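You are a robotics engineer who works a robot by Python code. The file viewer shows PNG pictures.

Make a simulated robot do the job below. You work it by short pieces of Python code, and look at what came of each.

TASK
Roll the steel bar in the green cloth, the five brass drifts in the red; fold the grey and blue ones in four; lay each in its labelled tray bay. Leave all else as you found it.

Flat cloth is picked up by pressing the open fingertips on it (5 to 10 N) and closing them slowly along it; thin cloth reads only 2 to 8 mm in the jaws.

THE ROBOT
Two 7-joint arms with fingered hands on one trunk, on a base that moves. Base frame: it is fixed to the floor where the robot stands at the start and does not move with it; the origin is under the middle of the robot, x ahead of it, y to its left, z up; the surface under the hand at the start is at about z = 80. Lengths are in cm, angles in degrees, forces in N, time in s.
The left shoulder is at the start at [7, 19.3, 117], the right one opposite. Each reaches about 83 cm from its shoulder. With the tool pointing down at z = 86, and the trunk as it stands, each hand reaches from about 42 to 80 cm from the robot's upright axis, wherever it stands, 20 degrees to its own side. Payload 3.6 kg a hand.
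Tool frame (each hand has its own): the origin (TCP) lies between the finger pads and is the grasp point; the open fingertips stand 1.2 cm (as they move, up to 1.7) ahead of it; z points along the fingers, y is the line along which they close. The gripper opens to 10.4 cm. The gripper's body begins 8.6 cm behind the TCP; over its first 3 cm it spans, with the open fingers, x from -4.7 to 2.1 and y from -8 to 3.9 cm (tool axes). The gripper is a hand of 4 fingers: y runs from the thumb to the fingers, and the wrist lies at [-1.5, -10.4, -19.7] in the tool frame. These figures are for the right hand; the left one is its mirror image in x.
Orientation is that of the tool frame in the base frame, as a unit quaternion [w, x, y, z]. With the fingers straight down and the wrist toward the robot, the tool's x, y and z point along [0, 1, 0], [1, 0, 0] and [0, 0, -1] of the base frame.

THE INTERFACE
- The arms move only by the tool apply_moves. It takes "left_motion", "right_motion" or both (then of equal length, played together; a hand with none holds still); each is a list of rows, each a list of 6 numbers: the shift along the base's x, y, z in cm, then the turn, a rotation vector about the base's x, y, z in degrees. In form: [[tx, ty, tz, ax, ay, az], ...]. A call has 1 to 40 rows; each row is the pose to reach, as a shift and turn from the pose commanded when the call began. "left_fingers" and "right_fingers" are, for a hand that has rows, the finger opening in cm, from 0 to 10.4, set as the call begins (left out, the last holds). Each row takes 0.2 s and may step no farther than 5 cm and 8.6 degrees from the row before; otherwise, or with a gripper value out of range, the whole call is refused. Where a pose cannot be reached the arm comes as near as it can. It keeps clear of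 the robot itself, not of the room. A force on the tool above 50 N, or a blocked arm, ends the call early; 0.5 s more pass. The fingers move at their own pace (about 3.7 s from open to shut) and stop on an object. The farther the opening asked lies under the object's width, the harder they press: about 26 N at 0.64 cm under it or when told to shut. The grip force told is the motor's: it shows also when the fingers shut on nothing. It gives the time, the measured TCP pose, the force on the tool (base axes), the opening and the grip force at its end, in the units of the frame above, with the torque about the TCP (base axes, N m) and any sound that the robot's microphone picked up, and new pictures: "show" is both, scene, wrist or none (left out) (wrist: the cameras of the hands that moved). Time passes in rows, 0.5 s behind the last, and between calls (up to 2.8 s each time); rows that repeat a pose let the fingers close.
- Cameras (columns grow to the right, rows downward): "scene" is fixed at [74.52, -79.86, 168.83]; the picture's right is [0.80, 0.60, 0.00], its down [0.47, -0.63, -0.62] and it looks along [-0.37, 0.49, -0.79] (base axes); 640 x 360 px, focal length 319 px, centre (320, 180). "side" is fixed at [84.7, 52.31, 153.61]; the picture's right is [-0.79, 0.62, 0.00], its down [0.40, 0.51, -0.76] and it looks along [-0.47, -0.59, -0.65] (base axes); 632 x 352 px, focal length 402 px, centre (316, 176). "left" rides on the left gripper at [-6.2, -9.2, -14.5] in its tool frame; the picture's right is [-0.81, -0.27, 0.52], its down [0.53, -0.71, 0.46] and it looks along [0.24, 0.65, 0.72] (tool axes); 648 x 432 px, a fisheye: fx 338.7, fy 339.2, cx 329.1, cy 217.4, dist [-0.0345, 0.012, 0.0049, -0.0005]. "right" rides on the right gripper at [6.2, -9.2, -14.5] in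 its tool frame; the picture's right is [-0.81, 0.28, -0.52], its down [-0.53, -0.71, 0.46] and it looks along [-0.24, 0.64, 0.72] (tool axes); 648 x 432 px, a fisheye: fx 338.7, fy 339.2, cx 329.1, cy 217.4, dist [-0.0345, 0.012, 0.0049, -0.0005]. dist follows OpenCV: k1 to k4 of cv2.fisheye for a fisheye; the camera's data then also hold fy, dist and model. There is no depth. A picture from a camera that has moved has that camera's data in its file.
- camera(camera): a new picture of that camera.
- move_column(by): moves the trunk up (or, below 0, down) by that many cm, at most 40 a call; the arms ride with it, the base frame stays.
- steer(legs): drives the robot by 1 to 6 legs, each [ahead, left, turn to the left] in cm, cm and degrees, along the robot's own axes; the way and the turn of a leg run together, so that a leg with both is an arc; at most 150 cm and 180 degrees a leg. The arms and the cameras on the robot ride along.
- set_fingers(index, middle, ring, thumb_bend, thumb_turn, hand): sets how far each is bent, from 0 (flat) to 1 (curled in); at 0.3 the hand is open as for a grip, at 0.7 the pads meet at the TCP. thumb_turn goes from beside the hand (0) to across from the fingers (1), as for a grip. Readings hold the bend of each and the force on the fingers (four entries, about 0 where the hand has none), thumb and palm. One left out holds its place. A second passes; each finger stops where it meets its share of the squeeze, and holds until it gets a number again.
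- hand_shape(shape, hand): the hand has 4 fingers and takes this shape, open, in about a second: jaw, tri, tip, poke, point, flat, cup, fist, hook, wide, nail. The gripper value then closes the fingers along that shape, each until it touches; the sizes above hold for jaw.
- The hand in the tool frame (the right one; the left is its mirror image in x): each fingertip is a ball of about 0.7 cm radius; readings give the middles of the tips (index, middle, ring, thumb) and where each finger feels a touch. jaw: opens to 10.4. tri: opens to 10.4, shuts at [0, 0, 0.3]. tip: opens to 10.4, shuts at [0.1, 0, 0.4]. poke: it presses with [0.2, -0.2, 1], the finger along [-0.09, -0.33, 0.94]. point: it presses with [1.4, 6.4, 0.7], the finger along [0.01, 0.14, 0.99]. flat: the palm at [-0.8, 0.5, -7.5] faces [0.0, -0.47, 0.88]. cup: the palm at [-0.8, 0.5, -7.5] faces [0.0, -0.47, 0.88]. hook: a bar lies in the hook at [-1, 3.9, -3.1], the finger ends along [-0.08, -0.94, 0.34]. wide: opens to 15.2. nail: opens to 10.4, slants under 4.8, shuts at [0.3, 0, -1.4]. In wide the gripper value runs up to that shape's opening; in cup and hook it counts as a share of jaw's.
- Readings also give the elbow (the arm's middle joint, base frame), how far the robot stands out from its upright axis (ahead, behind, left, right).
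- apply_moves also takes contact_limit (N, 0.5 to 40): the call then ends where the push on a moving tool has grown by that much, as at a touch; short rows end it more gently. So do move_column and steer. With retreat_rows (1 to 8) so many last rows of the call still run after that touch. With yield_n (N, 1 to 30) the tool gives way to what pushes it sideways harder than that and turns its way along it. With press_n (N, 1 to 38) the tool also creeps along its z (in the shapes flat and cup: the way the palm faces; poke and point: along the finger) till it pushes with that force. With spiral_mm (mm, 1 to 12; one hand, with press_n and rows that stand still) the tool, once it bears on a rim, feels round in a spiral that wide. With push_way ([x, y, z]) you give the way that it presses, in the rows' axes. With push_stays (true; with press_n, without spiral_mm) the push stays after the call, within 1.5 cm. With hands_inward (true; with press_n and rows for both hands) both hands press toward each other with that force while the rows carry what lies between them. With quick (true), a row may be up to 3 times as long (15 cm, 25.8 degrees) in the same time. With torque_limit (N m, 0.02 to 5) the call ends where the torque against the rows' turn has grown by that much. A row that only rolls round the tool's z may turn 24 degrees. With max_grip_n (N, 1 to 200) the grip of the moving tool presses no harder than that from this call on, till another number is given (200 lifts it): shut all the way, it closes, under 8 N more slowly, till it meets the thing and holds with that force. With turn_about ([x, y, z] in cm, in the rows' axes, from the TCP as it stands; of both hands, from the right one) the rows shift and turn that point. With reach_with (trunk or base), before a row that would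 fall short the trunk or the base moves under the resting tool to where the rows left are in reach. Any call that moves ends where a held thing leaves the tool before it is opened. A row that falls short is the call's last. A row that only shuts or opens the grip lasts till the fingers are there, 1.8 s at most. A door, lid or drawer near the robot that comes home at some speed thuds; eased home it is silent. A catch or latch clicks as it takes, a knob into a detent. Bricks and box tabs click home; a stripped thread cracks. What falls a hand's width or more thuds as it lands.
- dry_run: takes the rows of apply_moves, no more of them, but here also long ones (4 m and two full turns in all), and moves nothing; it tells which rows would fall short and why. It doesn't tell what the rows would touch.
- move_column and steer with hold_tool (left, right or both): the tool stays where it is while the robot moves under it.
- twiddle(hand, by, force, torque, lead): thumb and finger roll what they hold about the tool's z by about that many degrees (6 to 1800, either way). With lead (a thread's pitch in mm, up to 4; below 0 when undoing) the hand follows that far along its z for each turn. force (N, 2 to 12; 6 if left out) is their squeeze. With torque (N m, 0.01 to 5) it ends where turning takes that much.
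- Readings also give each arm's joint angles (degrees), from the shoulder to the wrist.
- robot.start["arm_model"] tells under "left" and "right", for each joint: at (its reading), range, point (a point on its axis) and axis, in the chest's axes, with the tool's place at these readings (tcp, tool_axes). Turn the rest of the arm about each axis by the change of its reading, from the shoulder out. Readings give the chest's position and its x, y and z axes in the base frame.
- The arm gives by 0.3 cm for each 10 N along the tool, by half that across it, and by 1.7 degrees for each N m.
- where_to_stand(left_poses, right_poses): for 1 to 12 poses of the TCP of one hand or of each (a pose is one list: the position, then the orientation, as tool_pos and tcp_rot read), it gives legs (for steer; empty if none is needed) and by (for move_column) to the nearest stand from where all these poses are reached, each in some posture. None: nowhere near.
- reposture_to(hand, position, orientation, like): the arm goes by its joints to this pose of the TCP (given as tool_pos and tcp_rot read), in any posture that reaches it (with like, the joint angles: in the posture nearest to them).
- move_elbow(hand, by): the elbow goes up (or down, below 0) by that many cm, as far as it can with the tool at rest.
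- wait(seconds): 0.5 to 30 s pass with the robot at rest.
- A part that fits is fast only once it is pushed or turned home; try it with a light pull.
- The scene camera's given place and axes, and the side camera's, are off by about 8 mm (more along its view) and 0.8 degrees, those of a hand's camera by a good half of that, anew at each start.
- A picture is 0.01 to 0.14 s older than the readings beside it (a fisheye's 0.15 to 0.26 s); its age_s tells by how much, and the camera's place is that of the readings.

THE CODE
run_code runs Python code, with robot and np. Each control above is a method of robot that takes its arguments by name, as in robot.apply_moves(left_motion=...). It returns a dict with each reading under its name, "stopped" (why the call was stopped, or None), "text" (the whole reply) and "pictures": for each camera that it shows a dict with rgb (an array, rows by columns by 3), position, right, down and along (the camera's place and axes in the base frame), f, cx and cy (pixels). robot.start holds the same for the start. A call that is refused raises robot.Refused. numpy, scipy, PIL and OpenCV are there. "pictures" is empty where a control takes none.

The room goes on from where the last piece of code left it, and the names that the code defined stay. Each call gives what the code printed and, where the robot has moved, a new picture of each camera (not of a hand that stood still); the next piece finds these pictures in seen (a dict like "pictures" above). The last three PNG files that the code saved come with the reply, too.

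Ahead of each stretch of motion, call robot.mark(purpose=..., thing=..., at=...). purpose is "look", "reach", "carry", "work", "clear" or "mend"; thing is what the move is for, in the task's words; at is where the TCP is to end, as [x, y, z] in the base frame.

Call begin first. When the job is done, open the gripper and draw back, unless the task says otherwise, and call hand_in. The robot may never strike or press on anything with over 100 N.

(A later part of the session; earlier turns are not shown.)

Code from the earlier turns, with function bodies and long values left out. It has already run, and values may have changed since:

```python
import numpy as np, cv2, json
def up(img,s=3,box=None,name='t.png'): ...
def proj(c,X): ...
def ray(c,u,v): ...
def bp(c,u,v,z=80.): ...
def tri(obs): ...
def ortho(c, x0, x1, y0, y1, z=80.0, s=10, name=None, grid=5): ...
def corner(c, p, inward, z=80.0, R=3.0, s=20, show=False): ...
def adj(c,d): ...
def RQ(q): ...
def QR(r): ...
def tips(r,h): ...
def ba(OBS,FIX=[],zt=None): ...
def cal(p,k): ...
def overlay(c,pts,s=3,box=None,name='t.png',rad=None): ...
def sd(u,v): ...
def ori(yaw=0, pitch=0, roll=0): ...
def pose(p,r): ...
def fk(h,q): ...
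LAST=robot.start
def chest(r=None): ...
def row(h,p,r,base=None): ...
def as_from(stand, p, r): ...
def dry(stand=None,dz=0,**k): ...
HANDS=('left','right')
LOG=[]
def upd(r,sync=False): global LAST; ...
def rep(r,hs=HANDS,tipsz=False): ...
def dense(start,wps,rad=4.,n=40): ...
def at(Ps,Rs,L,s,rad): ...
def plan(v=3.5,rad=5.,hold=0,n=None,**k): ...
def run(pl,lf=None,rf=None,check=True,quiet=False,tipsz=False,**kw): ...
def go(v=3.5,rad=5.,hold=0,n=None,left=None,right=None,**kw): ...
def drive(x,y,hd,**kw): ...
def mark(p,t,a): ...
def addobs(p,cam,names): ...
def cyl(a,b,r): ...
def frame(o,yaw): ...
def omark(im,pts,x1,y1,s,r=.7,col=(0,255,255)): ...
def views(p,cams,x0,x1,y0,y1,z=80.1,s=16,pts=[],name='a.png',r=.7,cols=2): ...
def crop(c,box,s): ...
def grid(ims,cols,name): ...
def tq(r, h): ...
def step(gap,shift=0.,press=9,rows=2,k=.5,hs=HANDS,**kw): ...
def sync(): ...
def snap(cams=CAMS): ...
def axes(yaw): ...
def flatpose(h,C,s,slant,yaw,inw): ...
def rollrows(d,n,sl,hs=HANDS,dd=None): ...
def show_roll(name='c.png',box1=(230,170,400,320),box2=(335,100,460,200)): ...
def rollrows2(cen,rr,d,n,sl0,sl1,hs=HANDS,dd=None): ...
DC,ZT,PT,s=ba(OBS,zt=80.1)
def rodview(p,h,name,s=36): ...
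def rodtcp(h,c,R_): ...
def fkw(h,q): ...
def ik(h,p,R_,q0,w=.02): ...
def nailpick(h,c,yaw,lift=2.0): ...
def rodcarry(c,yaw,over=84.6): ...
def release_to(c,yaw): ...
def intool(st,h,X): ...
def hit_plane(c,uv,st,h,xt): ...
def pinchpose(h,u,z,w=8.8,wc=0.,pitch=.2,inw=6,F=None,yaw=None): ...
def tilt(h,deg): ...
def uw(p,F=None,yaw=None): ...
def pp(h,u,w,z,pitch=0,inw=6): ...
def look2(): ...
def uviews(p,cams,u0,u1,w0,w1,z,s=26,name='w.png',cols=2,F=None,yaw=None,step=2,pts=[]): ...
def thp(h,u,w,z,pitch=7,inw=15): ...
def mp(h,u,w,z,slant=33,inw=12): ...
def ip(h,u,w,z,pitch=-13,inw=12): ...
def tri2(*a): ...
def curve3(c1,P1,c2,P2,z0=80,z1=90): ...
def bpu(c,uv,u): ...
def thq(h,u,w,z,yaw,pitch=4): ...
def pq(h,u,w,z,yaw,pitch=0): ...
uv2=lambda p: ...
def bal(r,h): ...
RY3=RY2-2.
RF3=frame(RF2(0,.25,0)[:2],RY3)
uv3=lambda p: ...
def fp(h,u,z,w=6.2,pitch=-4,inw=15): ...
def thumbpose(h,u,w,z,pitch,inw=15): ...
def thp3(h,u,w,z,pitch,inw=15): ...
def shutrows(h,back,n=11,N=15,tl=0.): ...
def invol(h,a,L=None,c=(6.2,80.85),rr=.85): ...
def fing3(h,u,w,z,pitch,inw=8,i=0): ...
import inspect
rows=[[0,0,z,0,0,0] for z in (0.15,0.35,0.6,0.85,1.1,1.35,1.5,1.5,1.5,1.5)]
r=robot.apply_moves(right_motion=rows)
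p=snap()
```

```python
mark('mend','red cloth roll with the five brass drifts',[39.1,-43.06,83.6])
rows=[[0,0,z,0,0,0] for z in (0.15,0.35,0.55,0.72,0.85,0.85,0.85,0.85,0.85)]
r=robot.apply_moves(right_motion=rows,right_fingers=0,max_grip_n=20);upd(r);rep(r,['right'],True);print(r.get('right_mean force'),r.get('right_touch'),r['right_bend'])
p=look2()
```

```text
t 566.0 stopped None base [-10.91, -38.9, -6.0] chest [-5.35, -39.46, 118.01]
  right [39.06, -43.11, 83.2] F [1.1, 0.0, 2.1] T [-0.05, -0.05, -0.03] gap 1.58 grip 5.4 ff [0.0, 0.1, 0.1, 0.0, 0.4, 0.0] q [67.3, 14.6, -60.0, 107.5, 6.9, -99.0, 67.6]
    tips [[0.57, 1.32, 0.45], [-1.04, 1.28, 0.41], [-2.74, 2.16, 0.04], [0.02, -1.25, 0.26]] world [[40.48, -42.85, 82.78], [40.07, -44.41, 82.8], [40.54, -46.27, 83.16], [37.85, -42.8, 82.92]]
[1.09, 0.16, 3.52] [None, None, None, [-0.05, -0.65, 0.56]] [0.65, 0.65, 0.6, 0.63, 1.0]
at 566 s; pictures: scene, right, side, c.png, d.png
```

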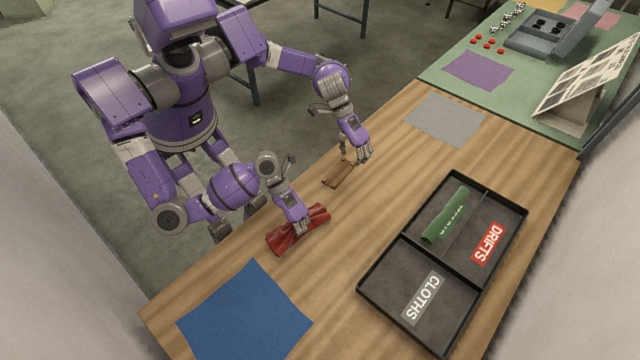

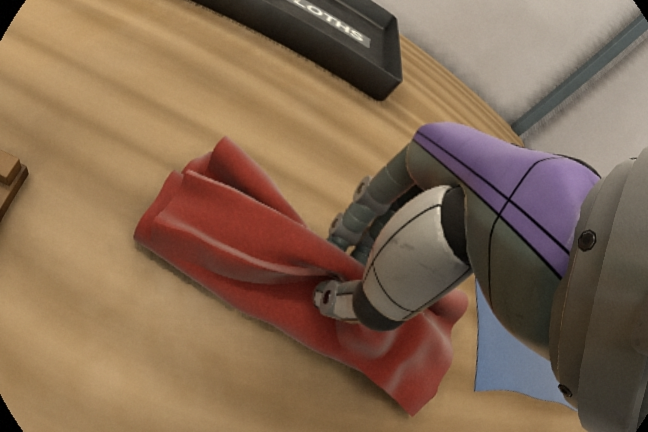

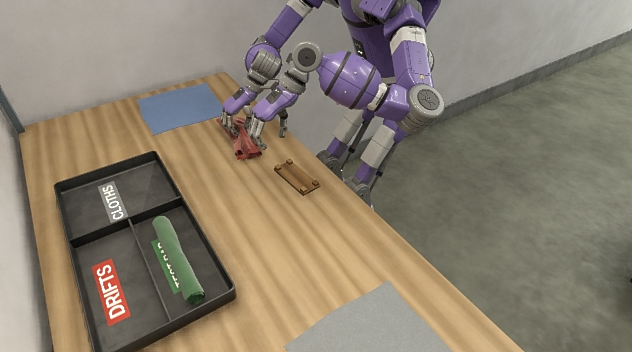

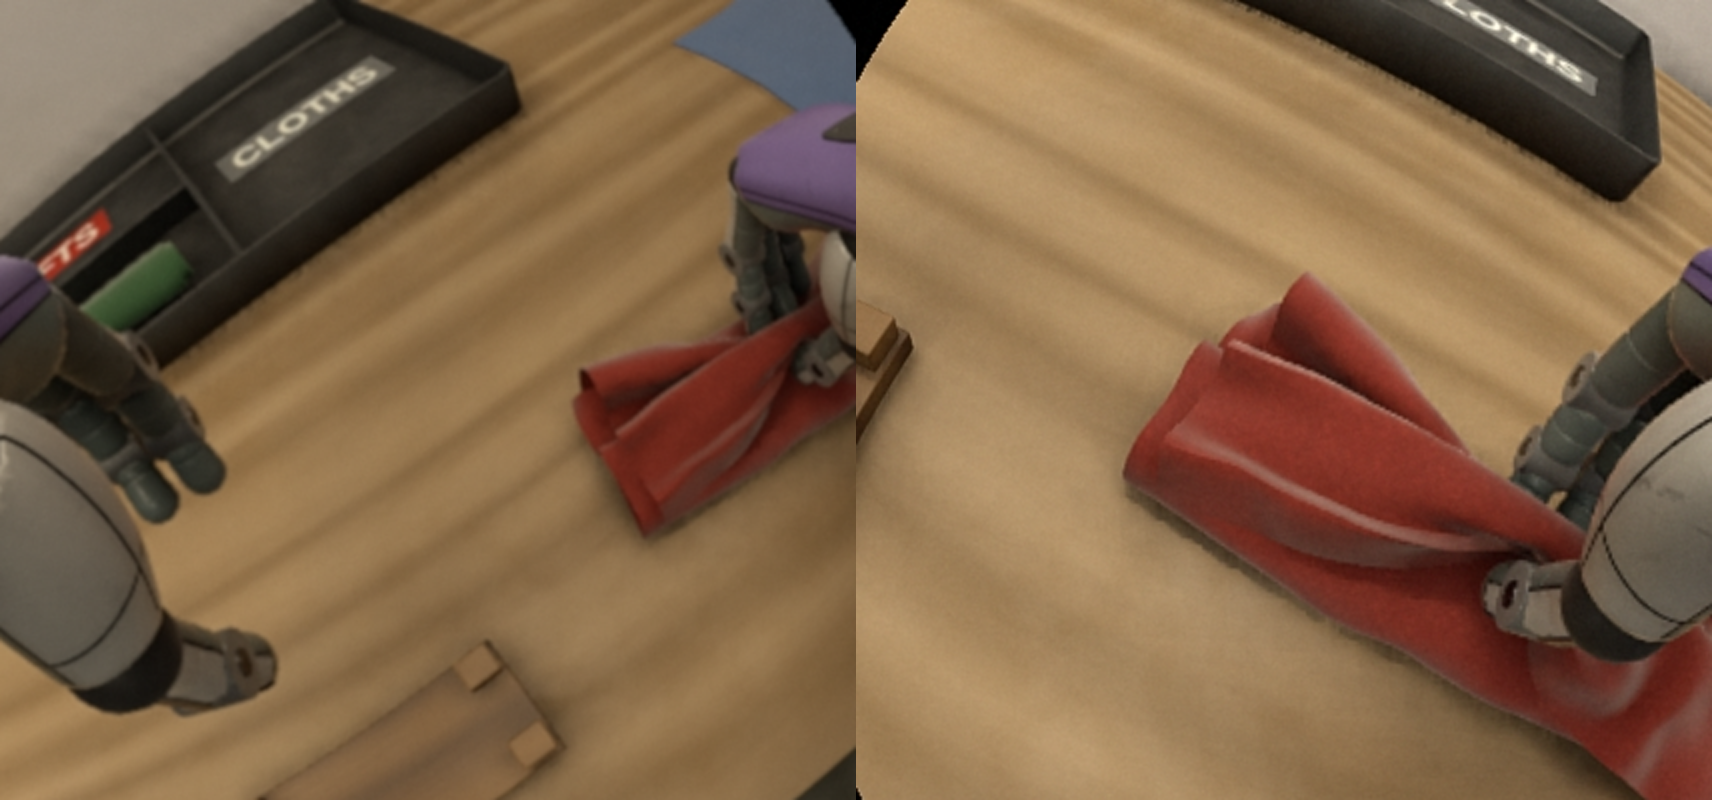

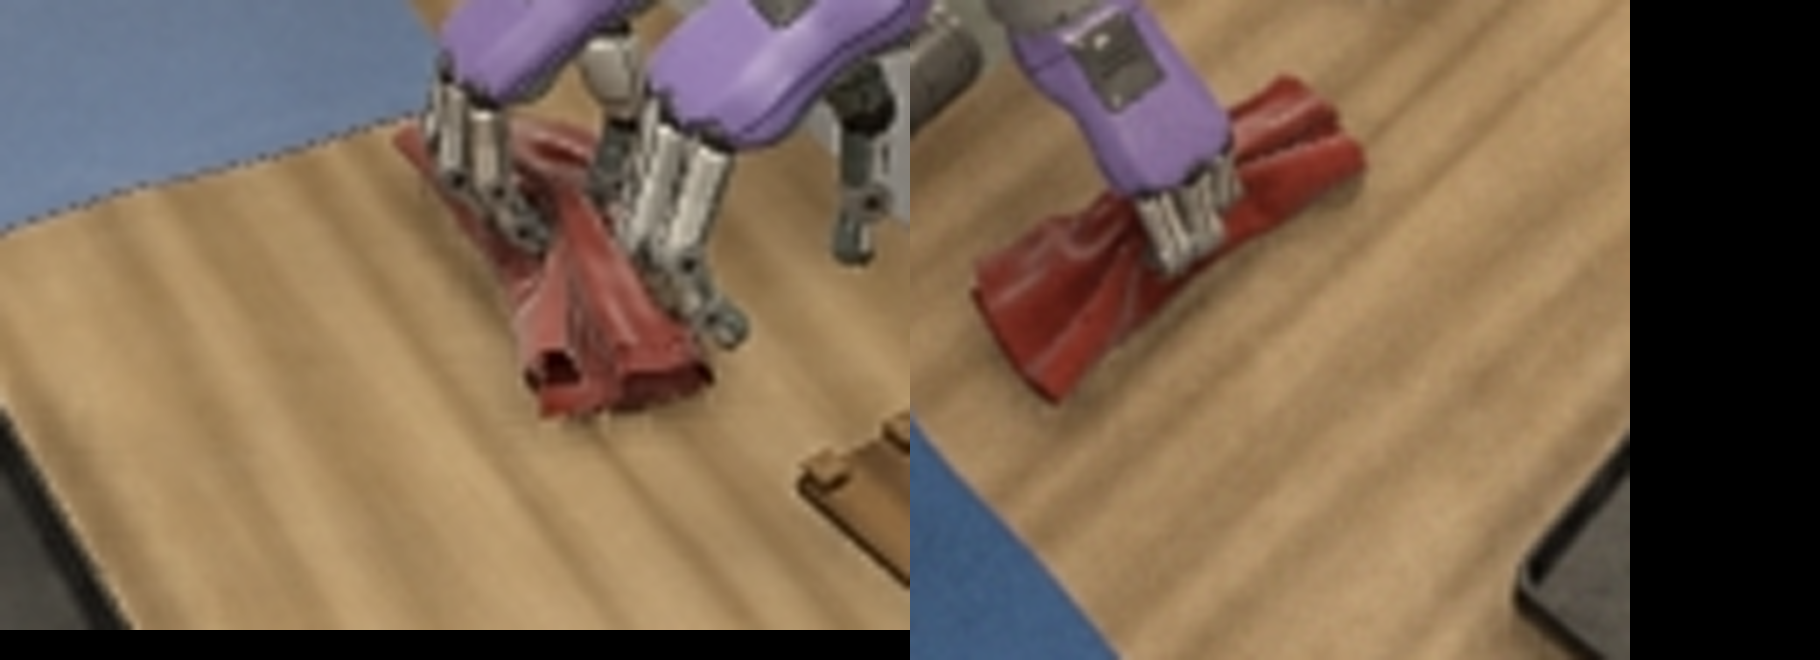

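```python
rows=[[0,0,z,0,0,0] for z in (0.15,0.32,0.48,0.62,0.62,0.62,0.62,0.62)]
r=robot.apply_moves(right_motion=rows,right_fingers=0,max_grip_n=20);upd(r);rep(r,['right'],True);print(r.get('right_mean force'),r.get('right_touch'),r['right_bend'])
p=look2()
```

```text
t 568.2 stopped None base [-10.91, -38.9, -6.0] chest [-5.35, -39.46, 118.02]
  right [39.06, -43.12, 83.76] F [1.4, 0.4, 3.1] T [-0.07, -0.06, 0.01] gap 0.9 grip 18.3 ff [0.0, 0.0, 0.0, 0.0, 0.0, 0.0] q [67.7, 14.5, -59.7, 108.0, 7.2, -99.8, 67.3]
    tips [[0.49, 0.98, 0.32], [-1.06, 1.06, 0.33], [-2.68, 1.65, -0.04], [0.11, -0.54, 0.0]] world [[40.13, -42.86, 83.46], [39.86, -44.39, 83.43], [40.06, -46.1, 83.79], [38.56, -42.89, 83.75]]
[1.1, 0.14, 1.62] None [0.7, 0.68, 0.63, 0.66, 1.0]
at 570 s; pictures: scene, right, side, c.png, d.png
```

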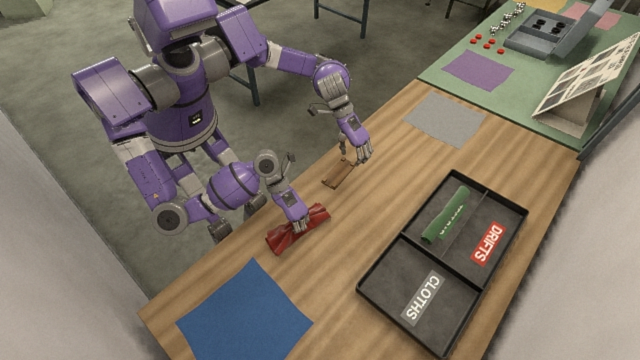

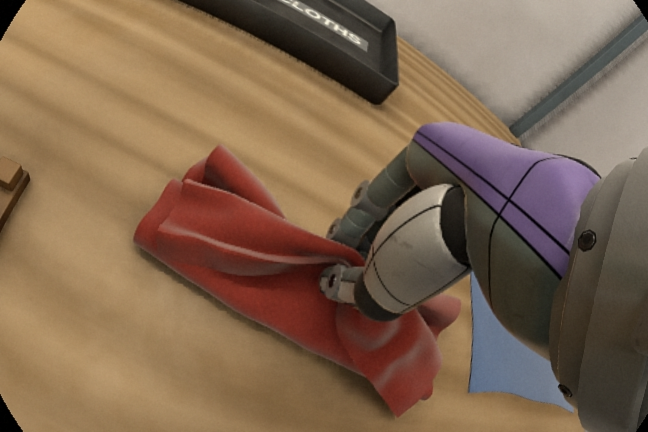

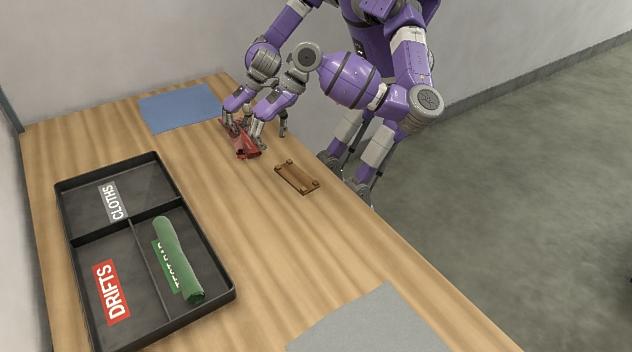

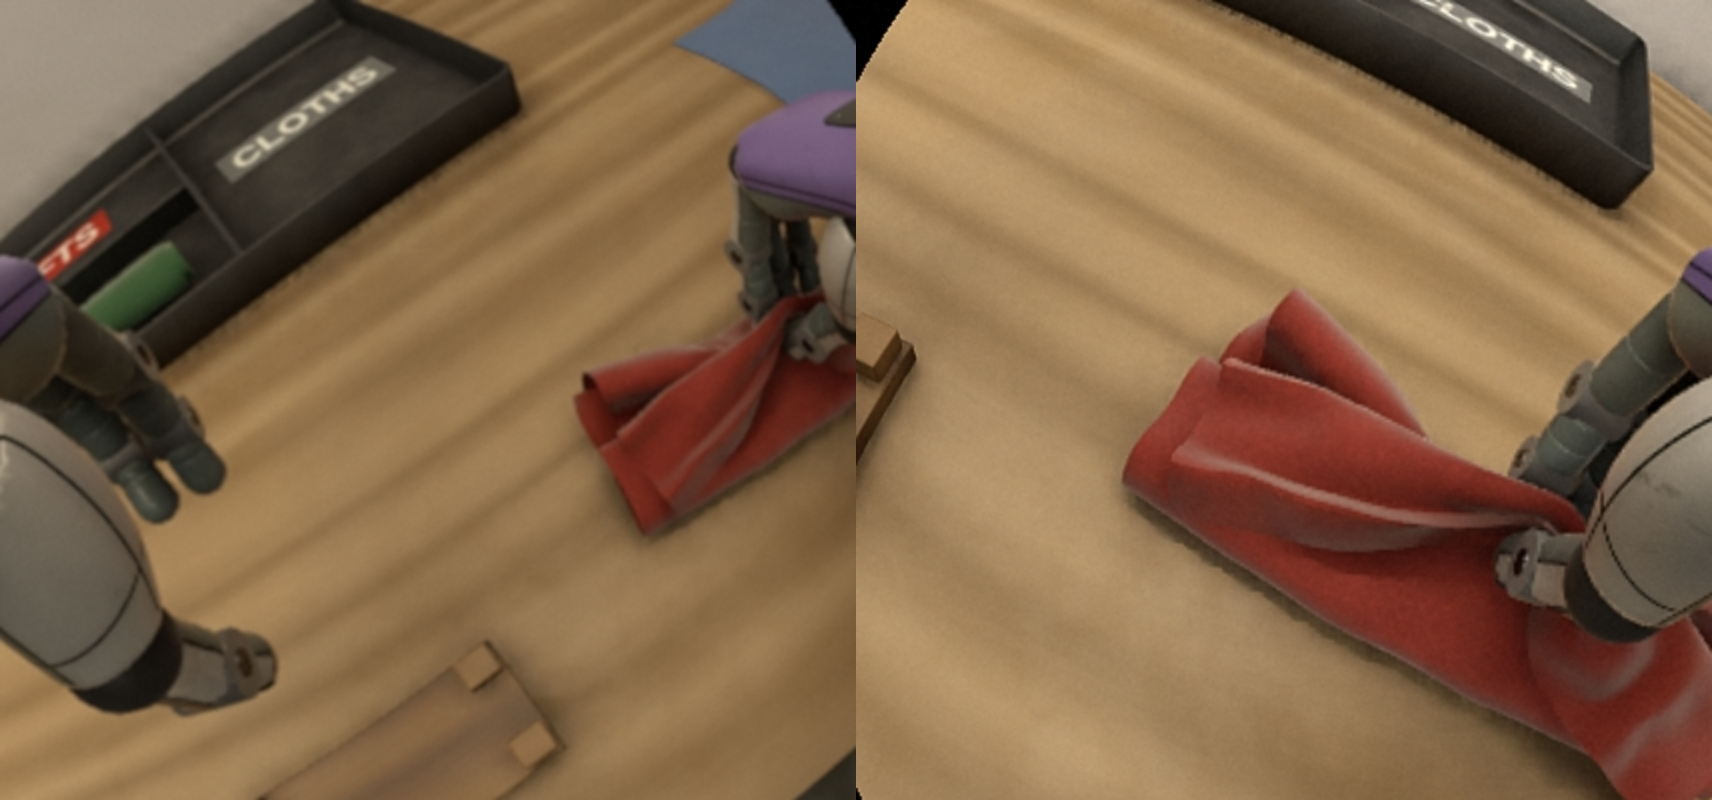

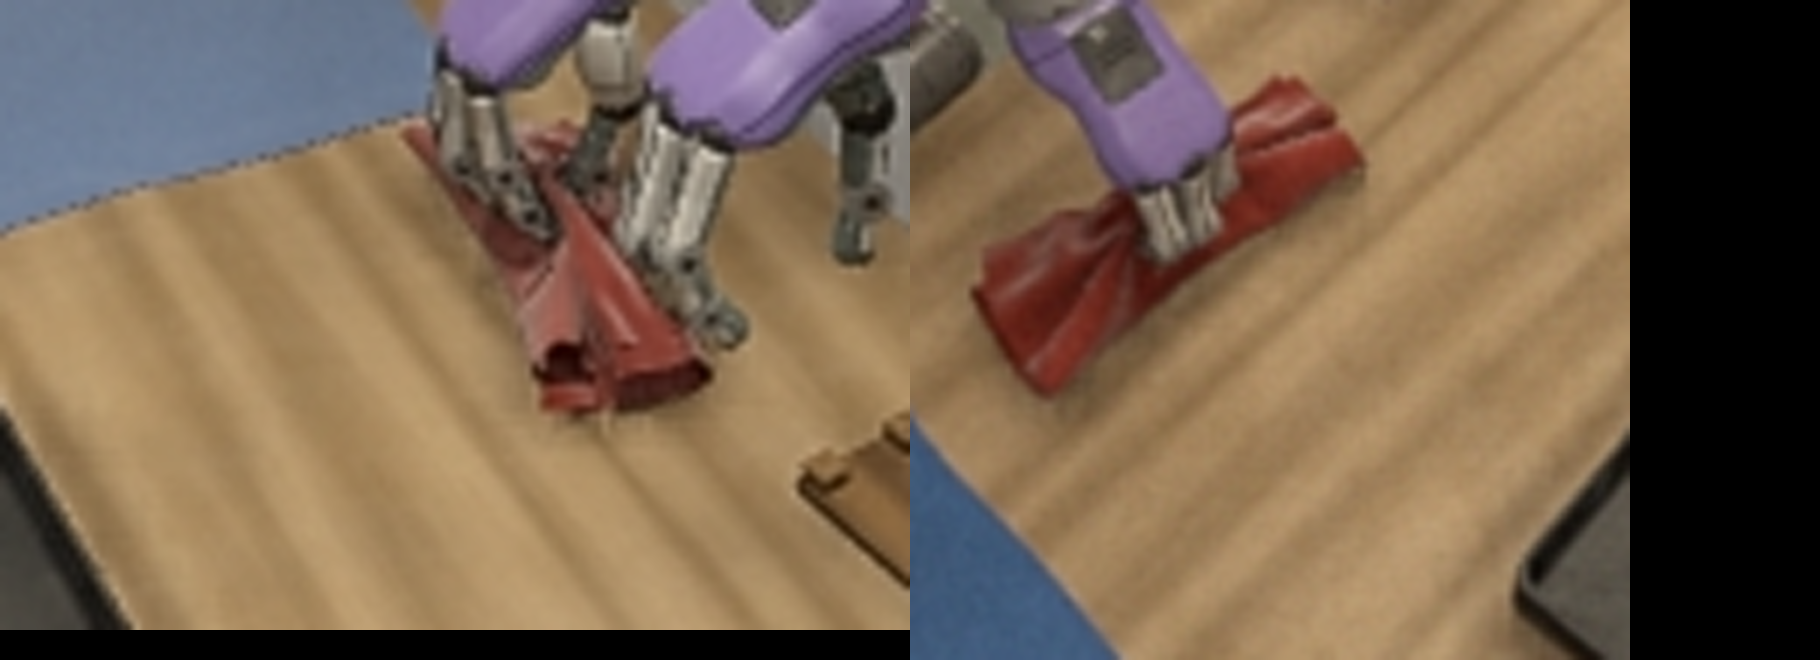

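```python
mark('carry','red cloth roll with the five brass drifts',[39.06,-43.12,86.2])
rows=[[0,0,z,0,0,0] for z in (0.2,0.5,0.8,1.1,1.4,1.7,2.0,2.3,2.5,2.5,2.5,2.5)]
r=robot.apply_moves(right_motion=rows);upd(r);rep(r,['right'],True);print(r.get('right_mean force'),r.get('right_touch'),r['right_bend'])
p=look2()
```

```text
t 573.0 stopped None base [-10.91, -38.9, -6.0] chest [-5.34, -39.46, 118.02]
  right [39.07, -43.12, 86.12] F [0.6, 0.2, -1.2] T [-0.04, -0.01, -0.02] gap 0.0 grip 19.7 ff [0.1, 0.0, 0.0, 0.1, 0.1, 0.0] q [69.4, 13.7, -58.0, 109.9, 8.7, -103.4, 66.1]
    tips [[0.46, 0.78, 0.36], [-1.25, 0.79, 0.53], [-2.65, 0.48, -0.21], [-0.33, -0.19, -0.06]] world [[39.94, -42.85, 85.78], [39.56, -44.51, 85.58], [38.93, -45.81, 86.3], [38.81, -43.4, 86.17]]
[0.5, 0.18, -1.14] None [0.68, 0.69, 0.71, 0.7, 1.0]
at 573 s; pictures: scene, right, side, c.png, d.png
```

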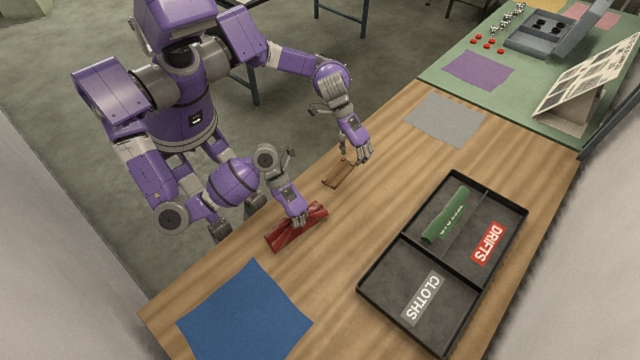

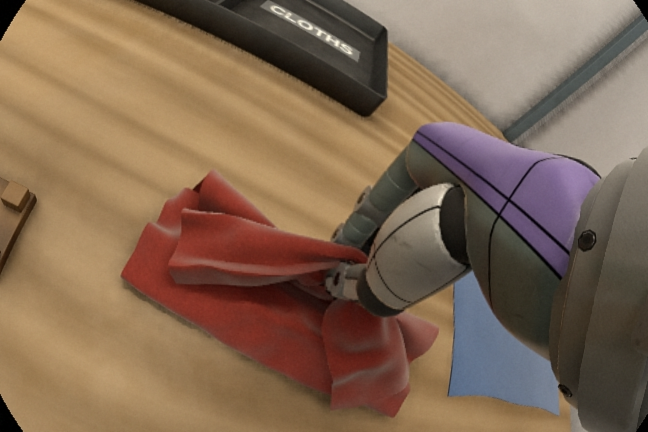

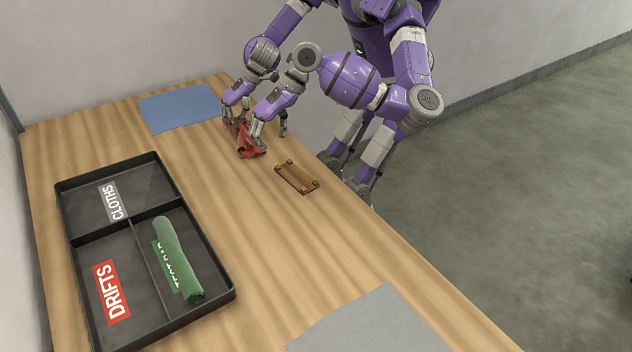

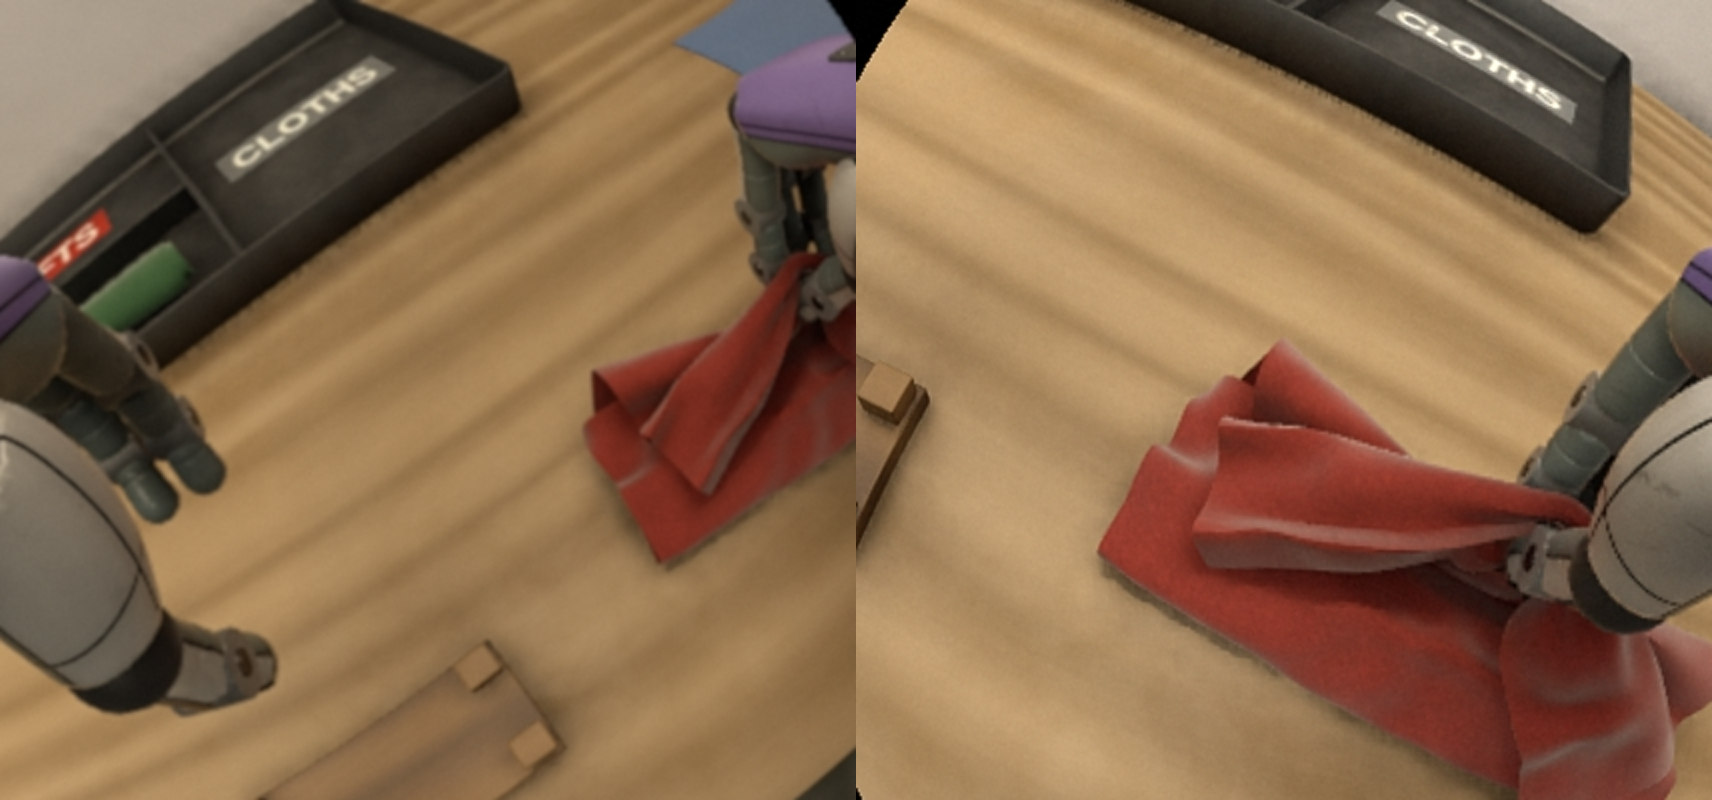

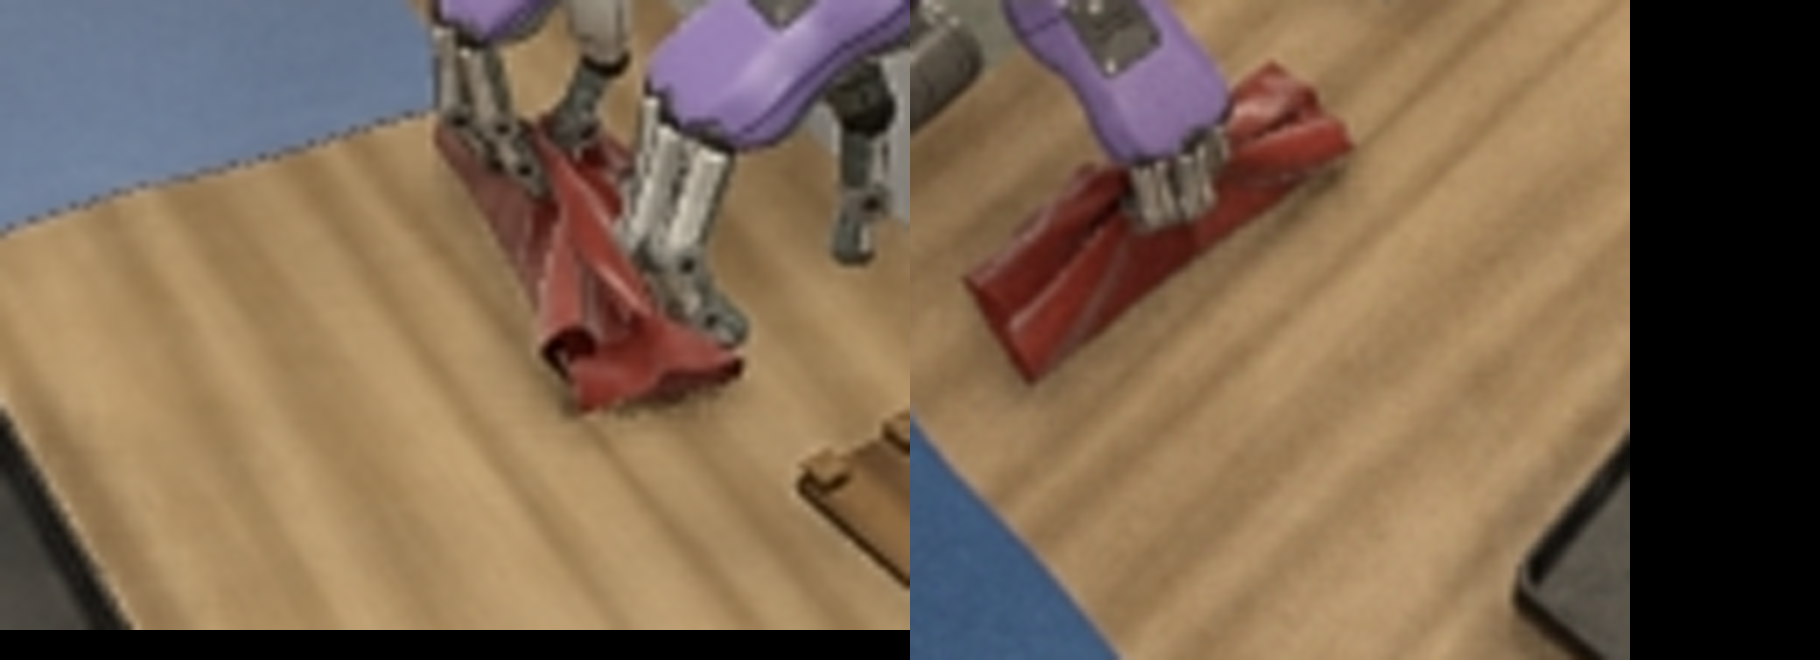

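```python
p=snap()
grid([crop(p['right'],(110,150,450,432),3.2),crop(p['left'],(490,120,648,290),4.8)],2,'c.png')
grid([crop(p['side'],(215,105,275,165),15),crop(p['scene'],(258,195,338,265),12)],2,'d.png')
uviews(p,['right','left','scene','side'],-8,10,-14,14,81.3,s=26,name='w.png',cols=2,F=RF3,yaw=RY3)
print([np.round(uv3(t),2).tolist() for t in tips(LAST,'right')])
print({k:np.round(v,1).tolist() for k,v in PT.items()} if isinstance(PT,dict) else PT)
```

```text
[[1.34, 0.95, 85.78], [1.42, -0.75, 85.58], [1.16, -2.17, 86.3], [0.4, 0.12, 86.17]]
{'blue0': [60.0, -63.0], 'blue1': [56.3, -88.7], 'blue2': [30.5, -84.7], 'blue3': [34.1, -58.9], 'green0': [63.1, 16.6], 'green1': [60.4, -9.2], 'green2': [30.6, -5.7], 'green3': [33.3, 19.9], 'grey0': [68.7, 46.7], 'grey1': [67.4, 20.8], 'grey2': [41.1, 22.5], 'grey3': [42.6, 48.8], 'red0': [60.4, -35.1], 'red1': [58.1, -57.1], 'red2': [26.6, -53.5], 'red3': [29.0, -31.5]}
at 573 s; pictures: d.png, w.png
```

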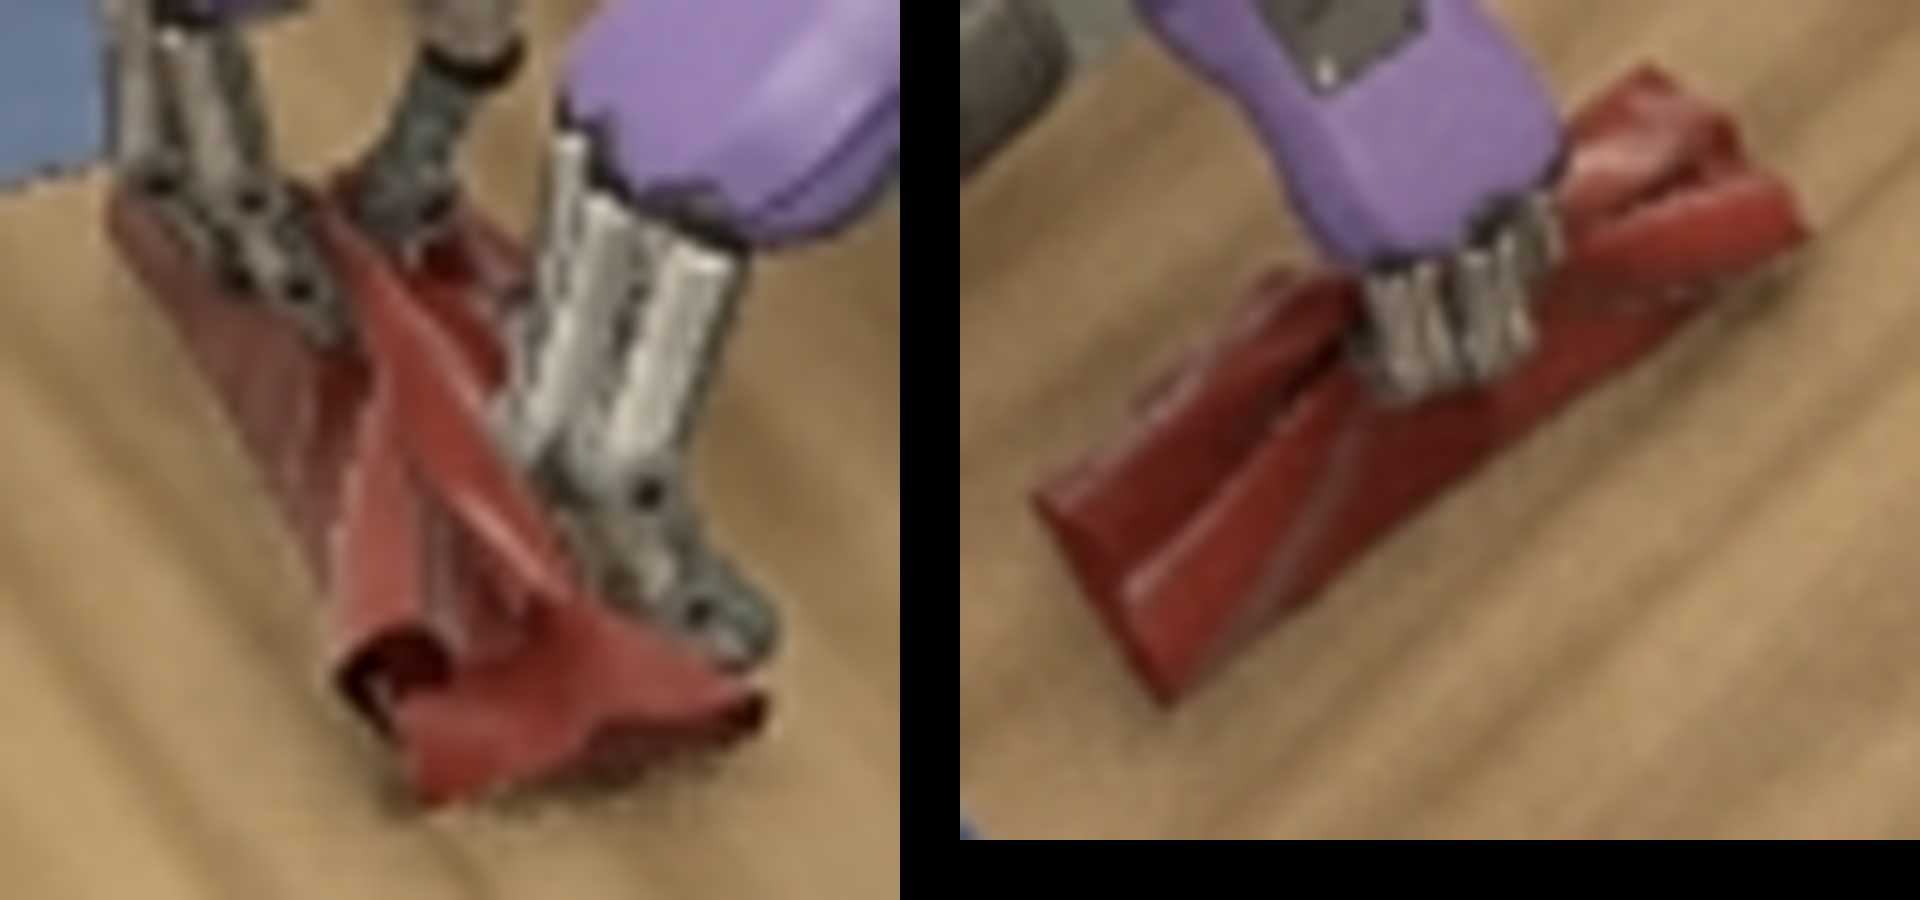

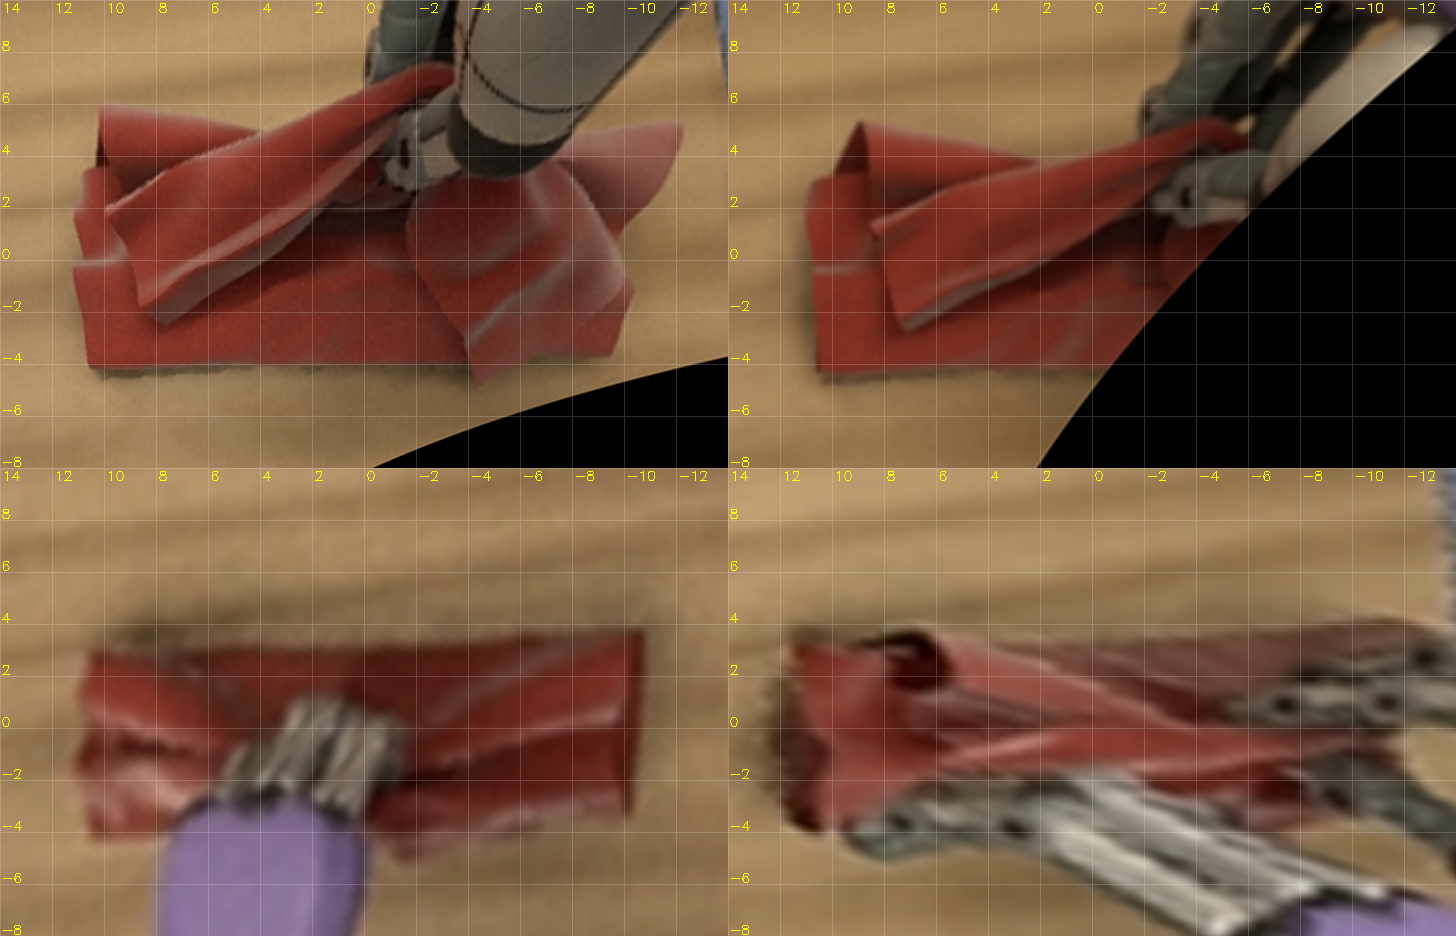

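```python
for L in LOG:
    s=[]
    for h in HANDS:
        F=np.array(L[h+'_contact_force'])
        if L[h+'_shape']=='jaw' and L[h+'_finger_force']>7 and L[h+'_finger_gap']<1.0 and (np.hypot(F[0],F[1])>1.8 or F[2]<-1.2) and F[2]<2.5:
            s.append((h[0],L[h+'_finger_gap'],L[h+'_finger_force'],F.tolist(),L[h+'_tool_pos']))
    if s: print(L['time'],s)
print()
for L in LOG:
    if 135<L['time']<156: print(L['time'],L['right_finger_gap'],L['right_finger_force'],L['right_contact_force'],L['right_tool_pos'],L['right_fingertips'],L['right_finger forces'])
```

```text
141.5 [('r', 0.5, 23.8, [-0.4, 0.1, -7.7], [57.8, 3.02, 84.25])]
145.4 [('r', 0.5, 24.4, [-0.4, -0.1, -7.7], [56.84, -0.95, 89.59])]
148.1 [('r', 0.5, 24.0, [-0.4, 0.2, -7.5], [76.83, -11.02, 89.57])]
151.3 [('r', 0.5, 23.8, [-0.3, 0.1, -7.4], [74.89, -11.31, 82.47])]
152.9 [('r', 0.5, 24.0, [-0.2, 0.4, -5.0], [74.79, -11.16, 81.93])]
153.8 [('r', 0.5, 23.6, [0.3, 0.6, -2.0], [74.77, -11.22, 81.88])]
290.4 [('l', 0.0, 12.4, [-0.2, -2.7, -0.5], [41.47, -35.07, 87.87]), ('r', 0.25, 11.4, [-0.8, 3.8, -0.8], [40.1, -53.12, 87.44])]
294.6 [('r', 0.29, 12.1, [-0.6, 2.4, 1.6], [46.19, -53.69, 81.79])]
394.7 [('r', 0.0, 12.4, [-0.1, 0.8, -1.3], [41.51, -52.95, 90.31])]

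136.9 5.36 0.0 [-0.3, 0.1, 0.3] [57.7, 2.99, 81.29] [[0.57, 3.44, 0.42], [-1.06, 3.43, 0.43], [-2.74, 3.54, 0.09], [-0.03, -3.52, 0.27]] [0.0, 0.0, 0.0, 0.0, 0.0, 0.0]
139.4 1.08 23.8 [-0.2, -1.1, 2.4] [57.71, 2.94, 81.34] [[1.09, 0.93, 0.43], [-0.96, 1.07, 0.41], [-2.69, 1.2, 0.02], [0.07, -2.86, 0.24]] [1.0, 0.4, 0.0, 0.1, 0.3, 0.1]
141.5 0.5 23.8 [-0.4, 0.1, -7.7] [57.8, 3.02, 84.25] [[0.66, 1.13, 0.63], [-1.09, 1.05, 0.52], [-2.7, 1.08, -0.03], [0.04, -2.8, 0.42]] [0.8, 0.6, 0.1, 0.1, 0.5, 0.1]
145.4 0.5 24.4 [-0.4, -0.1, -7.7] [56.84, -0.95, 89.59] [[0.66, 1.13, 0.63], [-1.11, 0.97, 0.56], [-2.7, 1.08, -0.03], [-0.11, -2.79, 0.43]] [0.7, 0.6, 0.1, 0.0, 0.4, 0.1]
148.1 0.5 24.0 [-0.4, 0.2, -7.5] [76.83, -11.02, 89.57] [[0.67, 1.07, 0.55], [-1.11, 0.97, 0.56], [-2.7, 1.08, -0.03], [-0.11, -2.79, 0.43]] [0.9, 0.5, 0.0, 0.1, 0.3, 0.0]
151.3 0.5 23.8 [-0.3, 0.1, -7.4] [74.89, -11.31, 82.47] [[0.67, 1.07, 0.55], [-1.11, 0.97, 0.56], [-2.7, 1.08, -0.03], [-0.11, -2.79, 0.43]] [0.8, 0.6, 0.0, 0.0, 0.4, 0.0]
152.9 0.5 24.0 [-0.2, 0.4, -5.0] [74.79, -11.16, 81.93] [[0.67, 1.07, 0.55], [-1.11, 0.97, 0.56], [-2.7, 1.08, -0.03], [-0.11, -2.79, 0.43]] [0.7, 0.6, 0.0, 0.0, 0.4, 0.0]
153.8 0.5 23.6 [0.3, 0.6, -2.0] [74.77, -11.22, 81.88] [[0.67, 1.07, 0.55], [-1.11, 0.97, 0.56], [-2.7, 1.08, -0.03], [0.05, -2.81, 0.48]] [0.7, 0.6, 0.0, 0.0, 0.4, 0.0]
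at 573 s; pictures: none, as the robot has not moved
```

```python
sync()
mark('mend','red cloth',RF3(14,0.3,83))
Ra=ori(RY3,-6);Rb=ori(RY3,-12)
r=go(right=[(RF3(3.5,0.3,86.2),Ra),(RF3(6.3,0.3,85.0),Rb),(RF3(7.8,0.3,83.4),Rb)],v=1.3,rad=2,tipsz=True,contact_limit=5)
p=look2()
```

```text
t 576.9 stopped None base [-10.91, -38.9, -6.0] chest [-5.38, -39.45, 118.08]
  right [45.89, -45.14, 83.44] F [-1.1, 0.9, -0.6] T [-0.08, 0.02, -0.03] gap 0.0 grip 20.1 ff [0.0, 0.0, 0.0, 0.0, 0.0, 0.0] q [80.2, 11.5, -57.2, 83.4, 26.6, -92.9, 61.5]
    tips [[0.36, 0.77, 0.52], [-1.25, 0.79, 0.53], [-2.65, 0.48, -0.21], [-0.33, -0.19, -0.06]] world [[46.61, -44.96, 82.78], [46.2, -46.52, 82.75], [45.68, -47.83, 83.53], [45.63, -45.41, 83.54]]
at 577 s; pictures: scene, right, side, c.png, d.png
```

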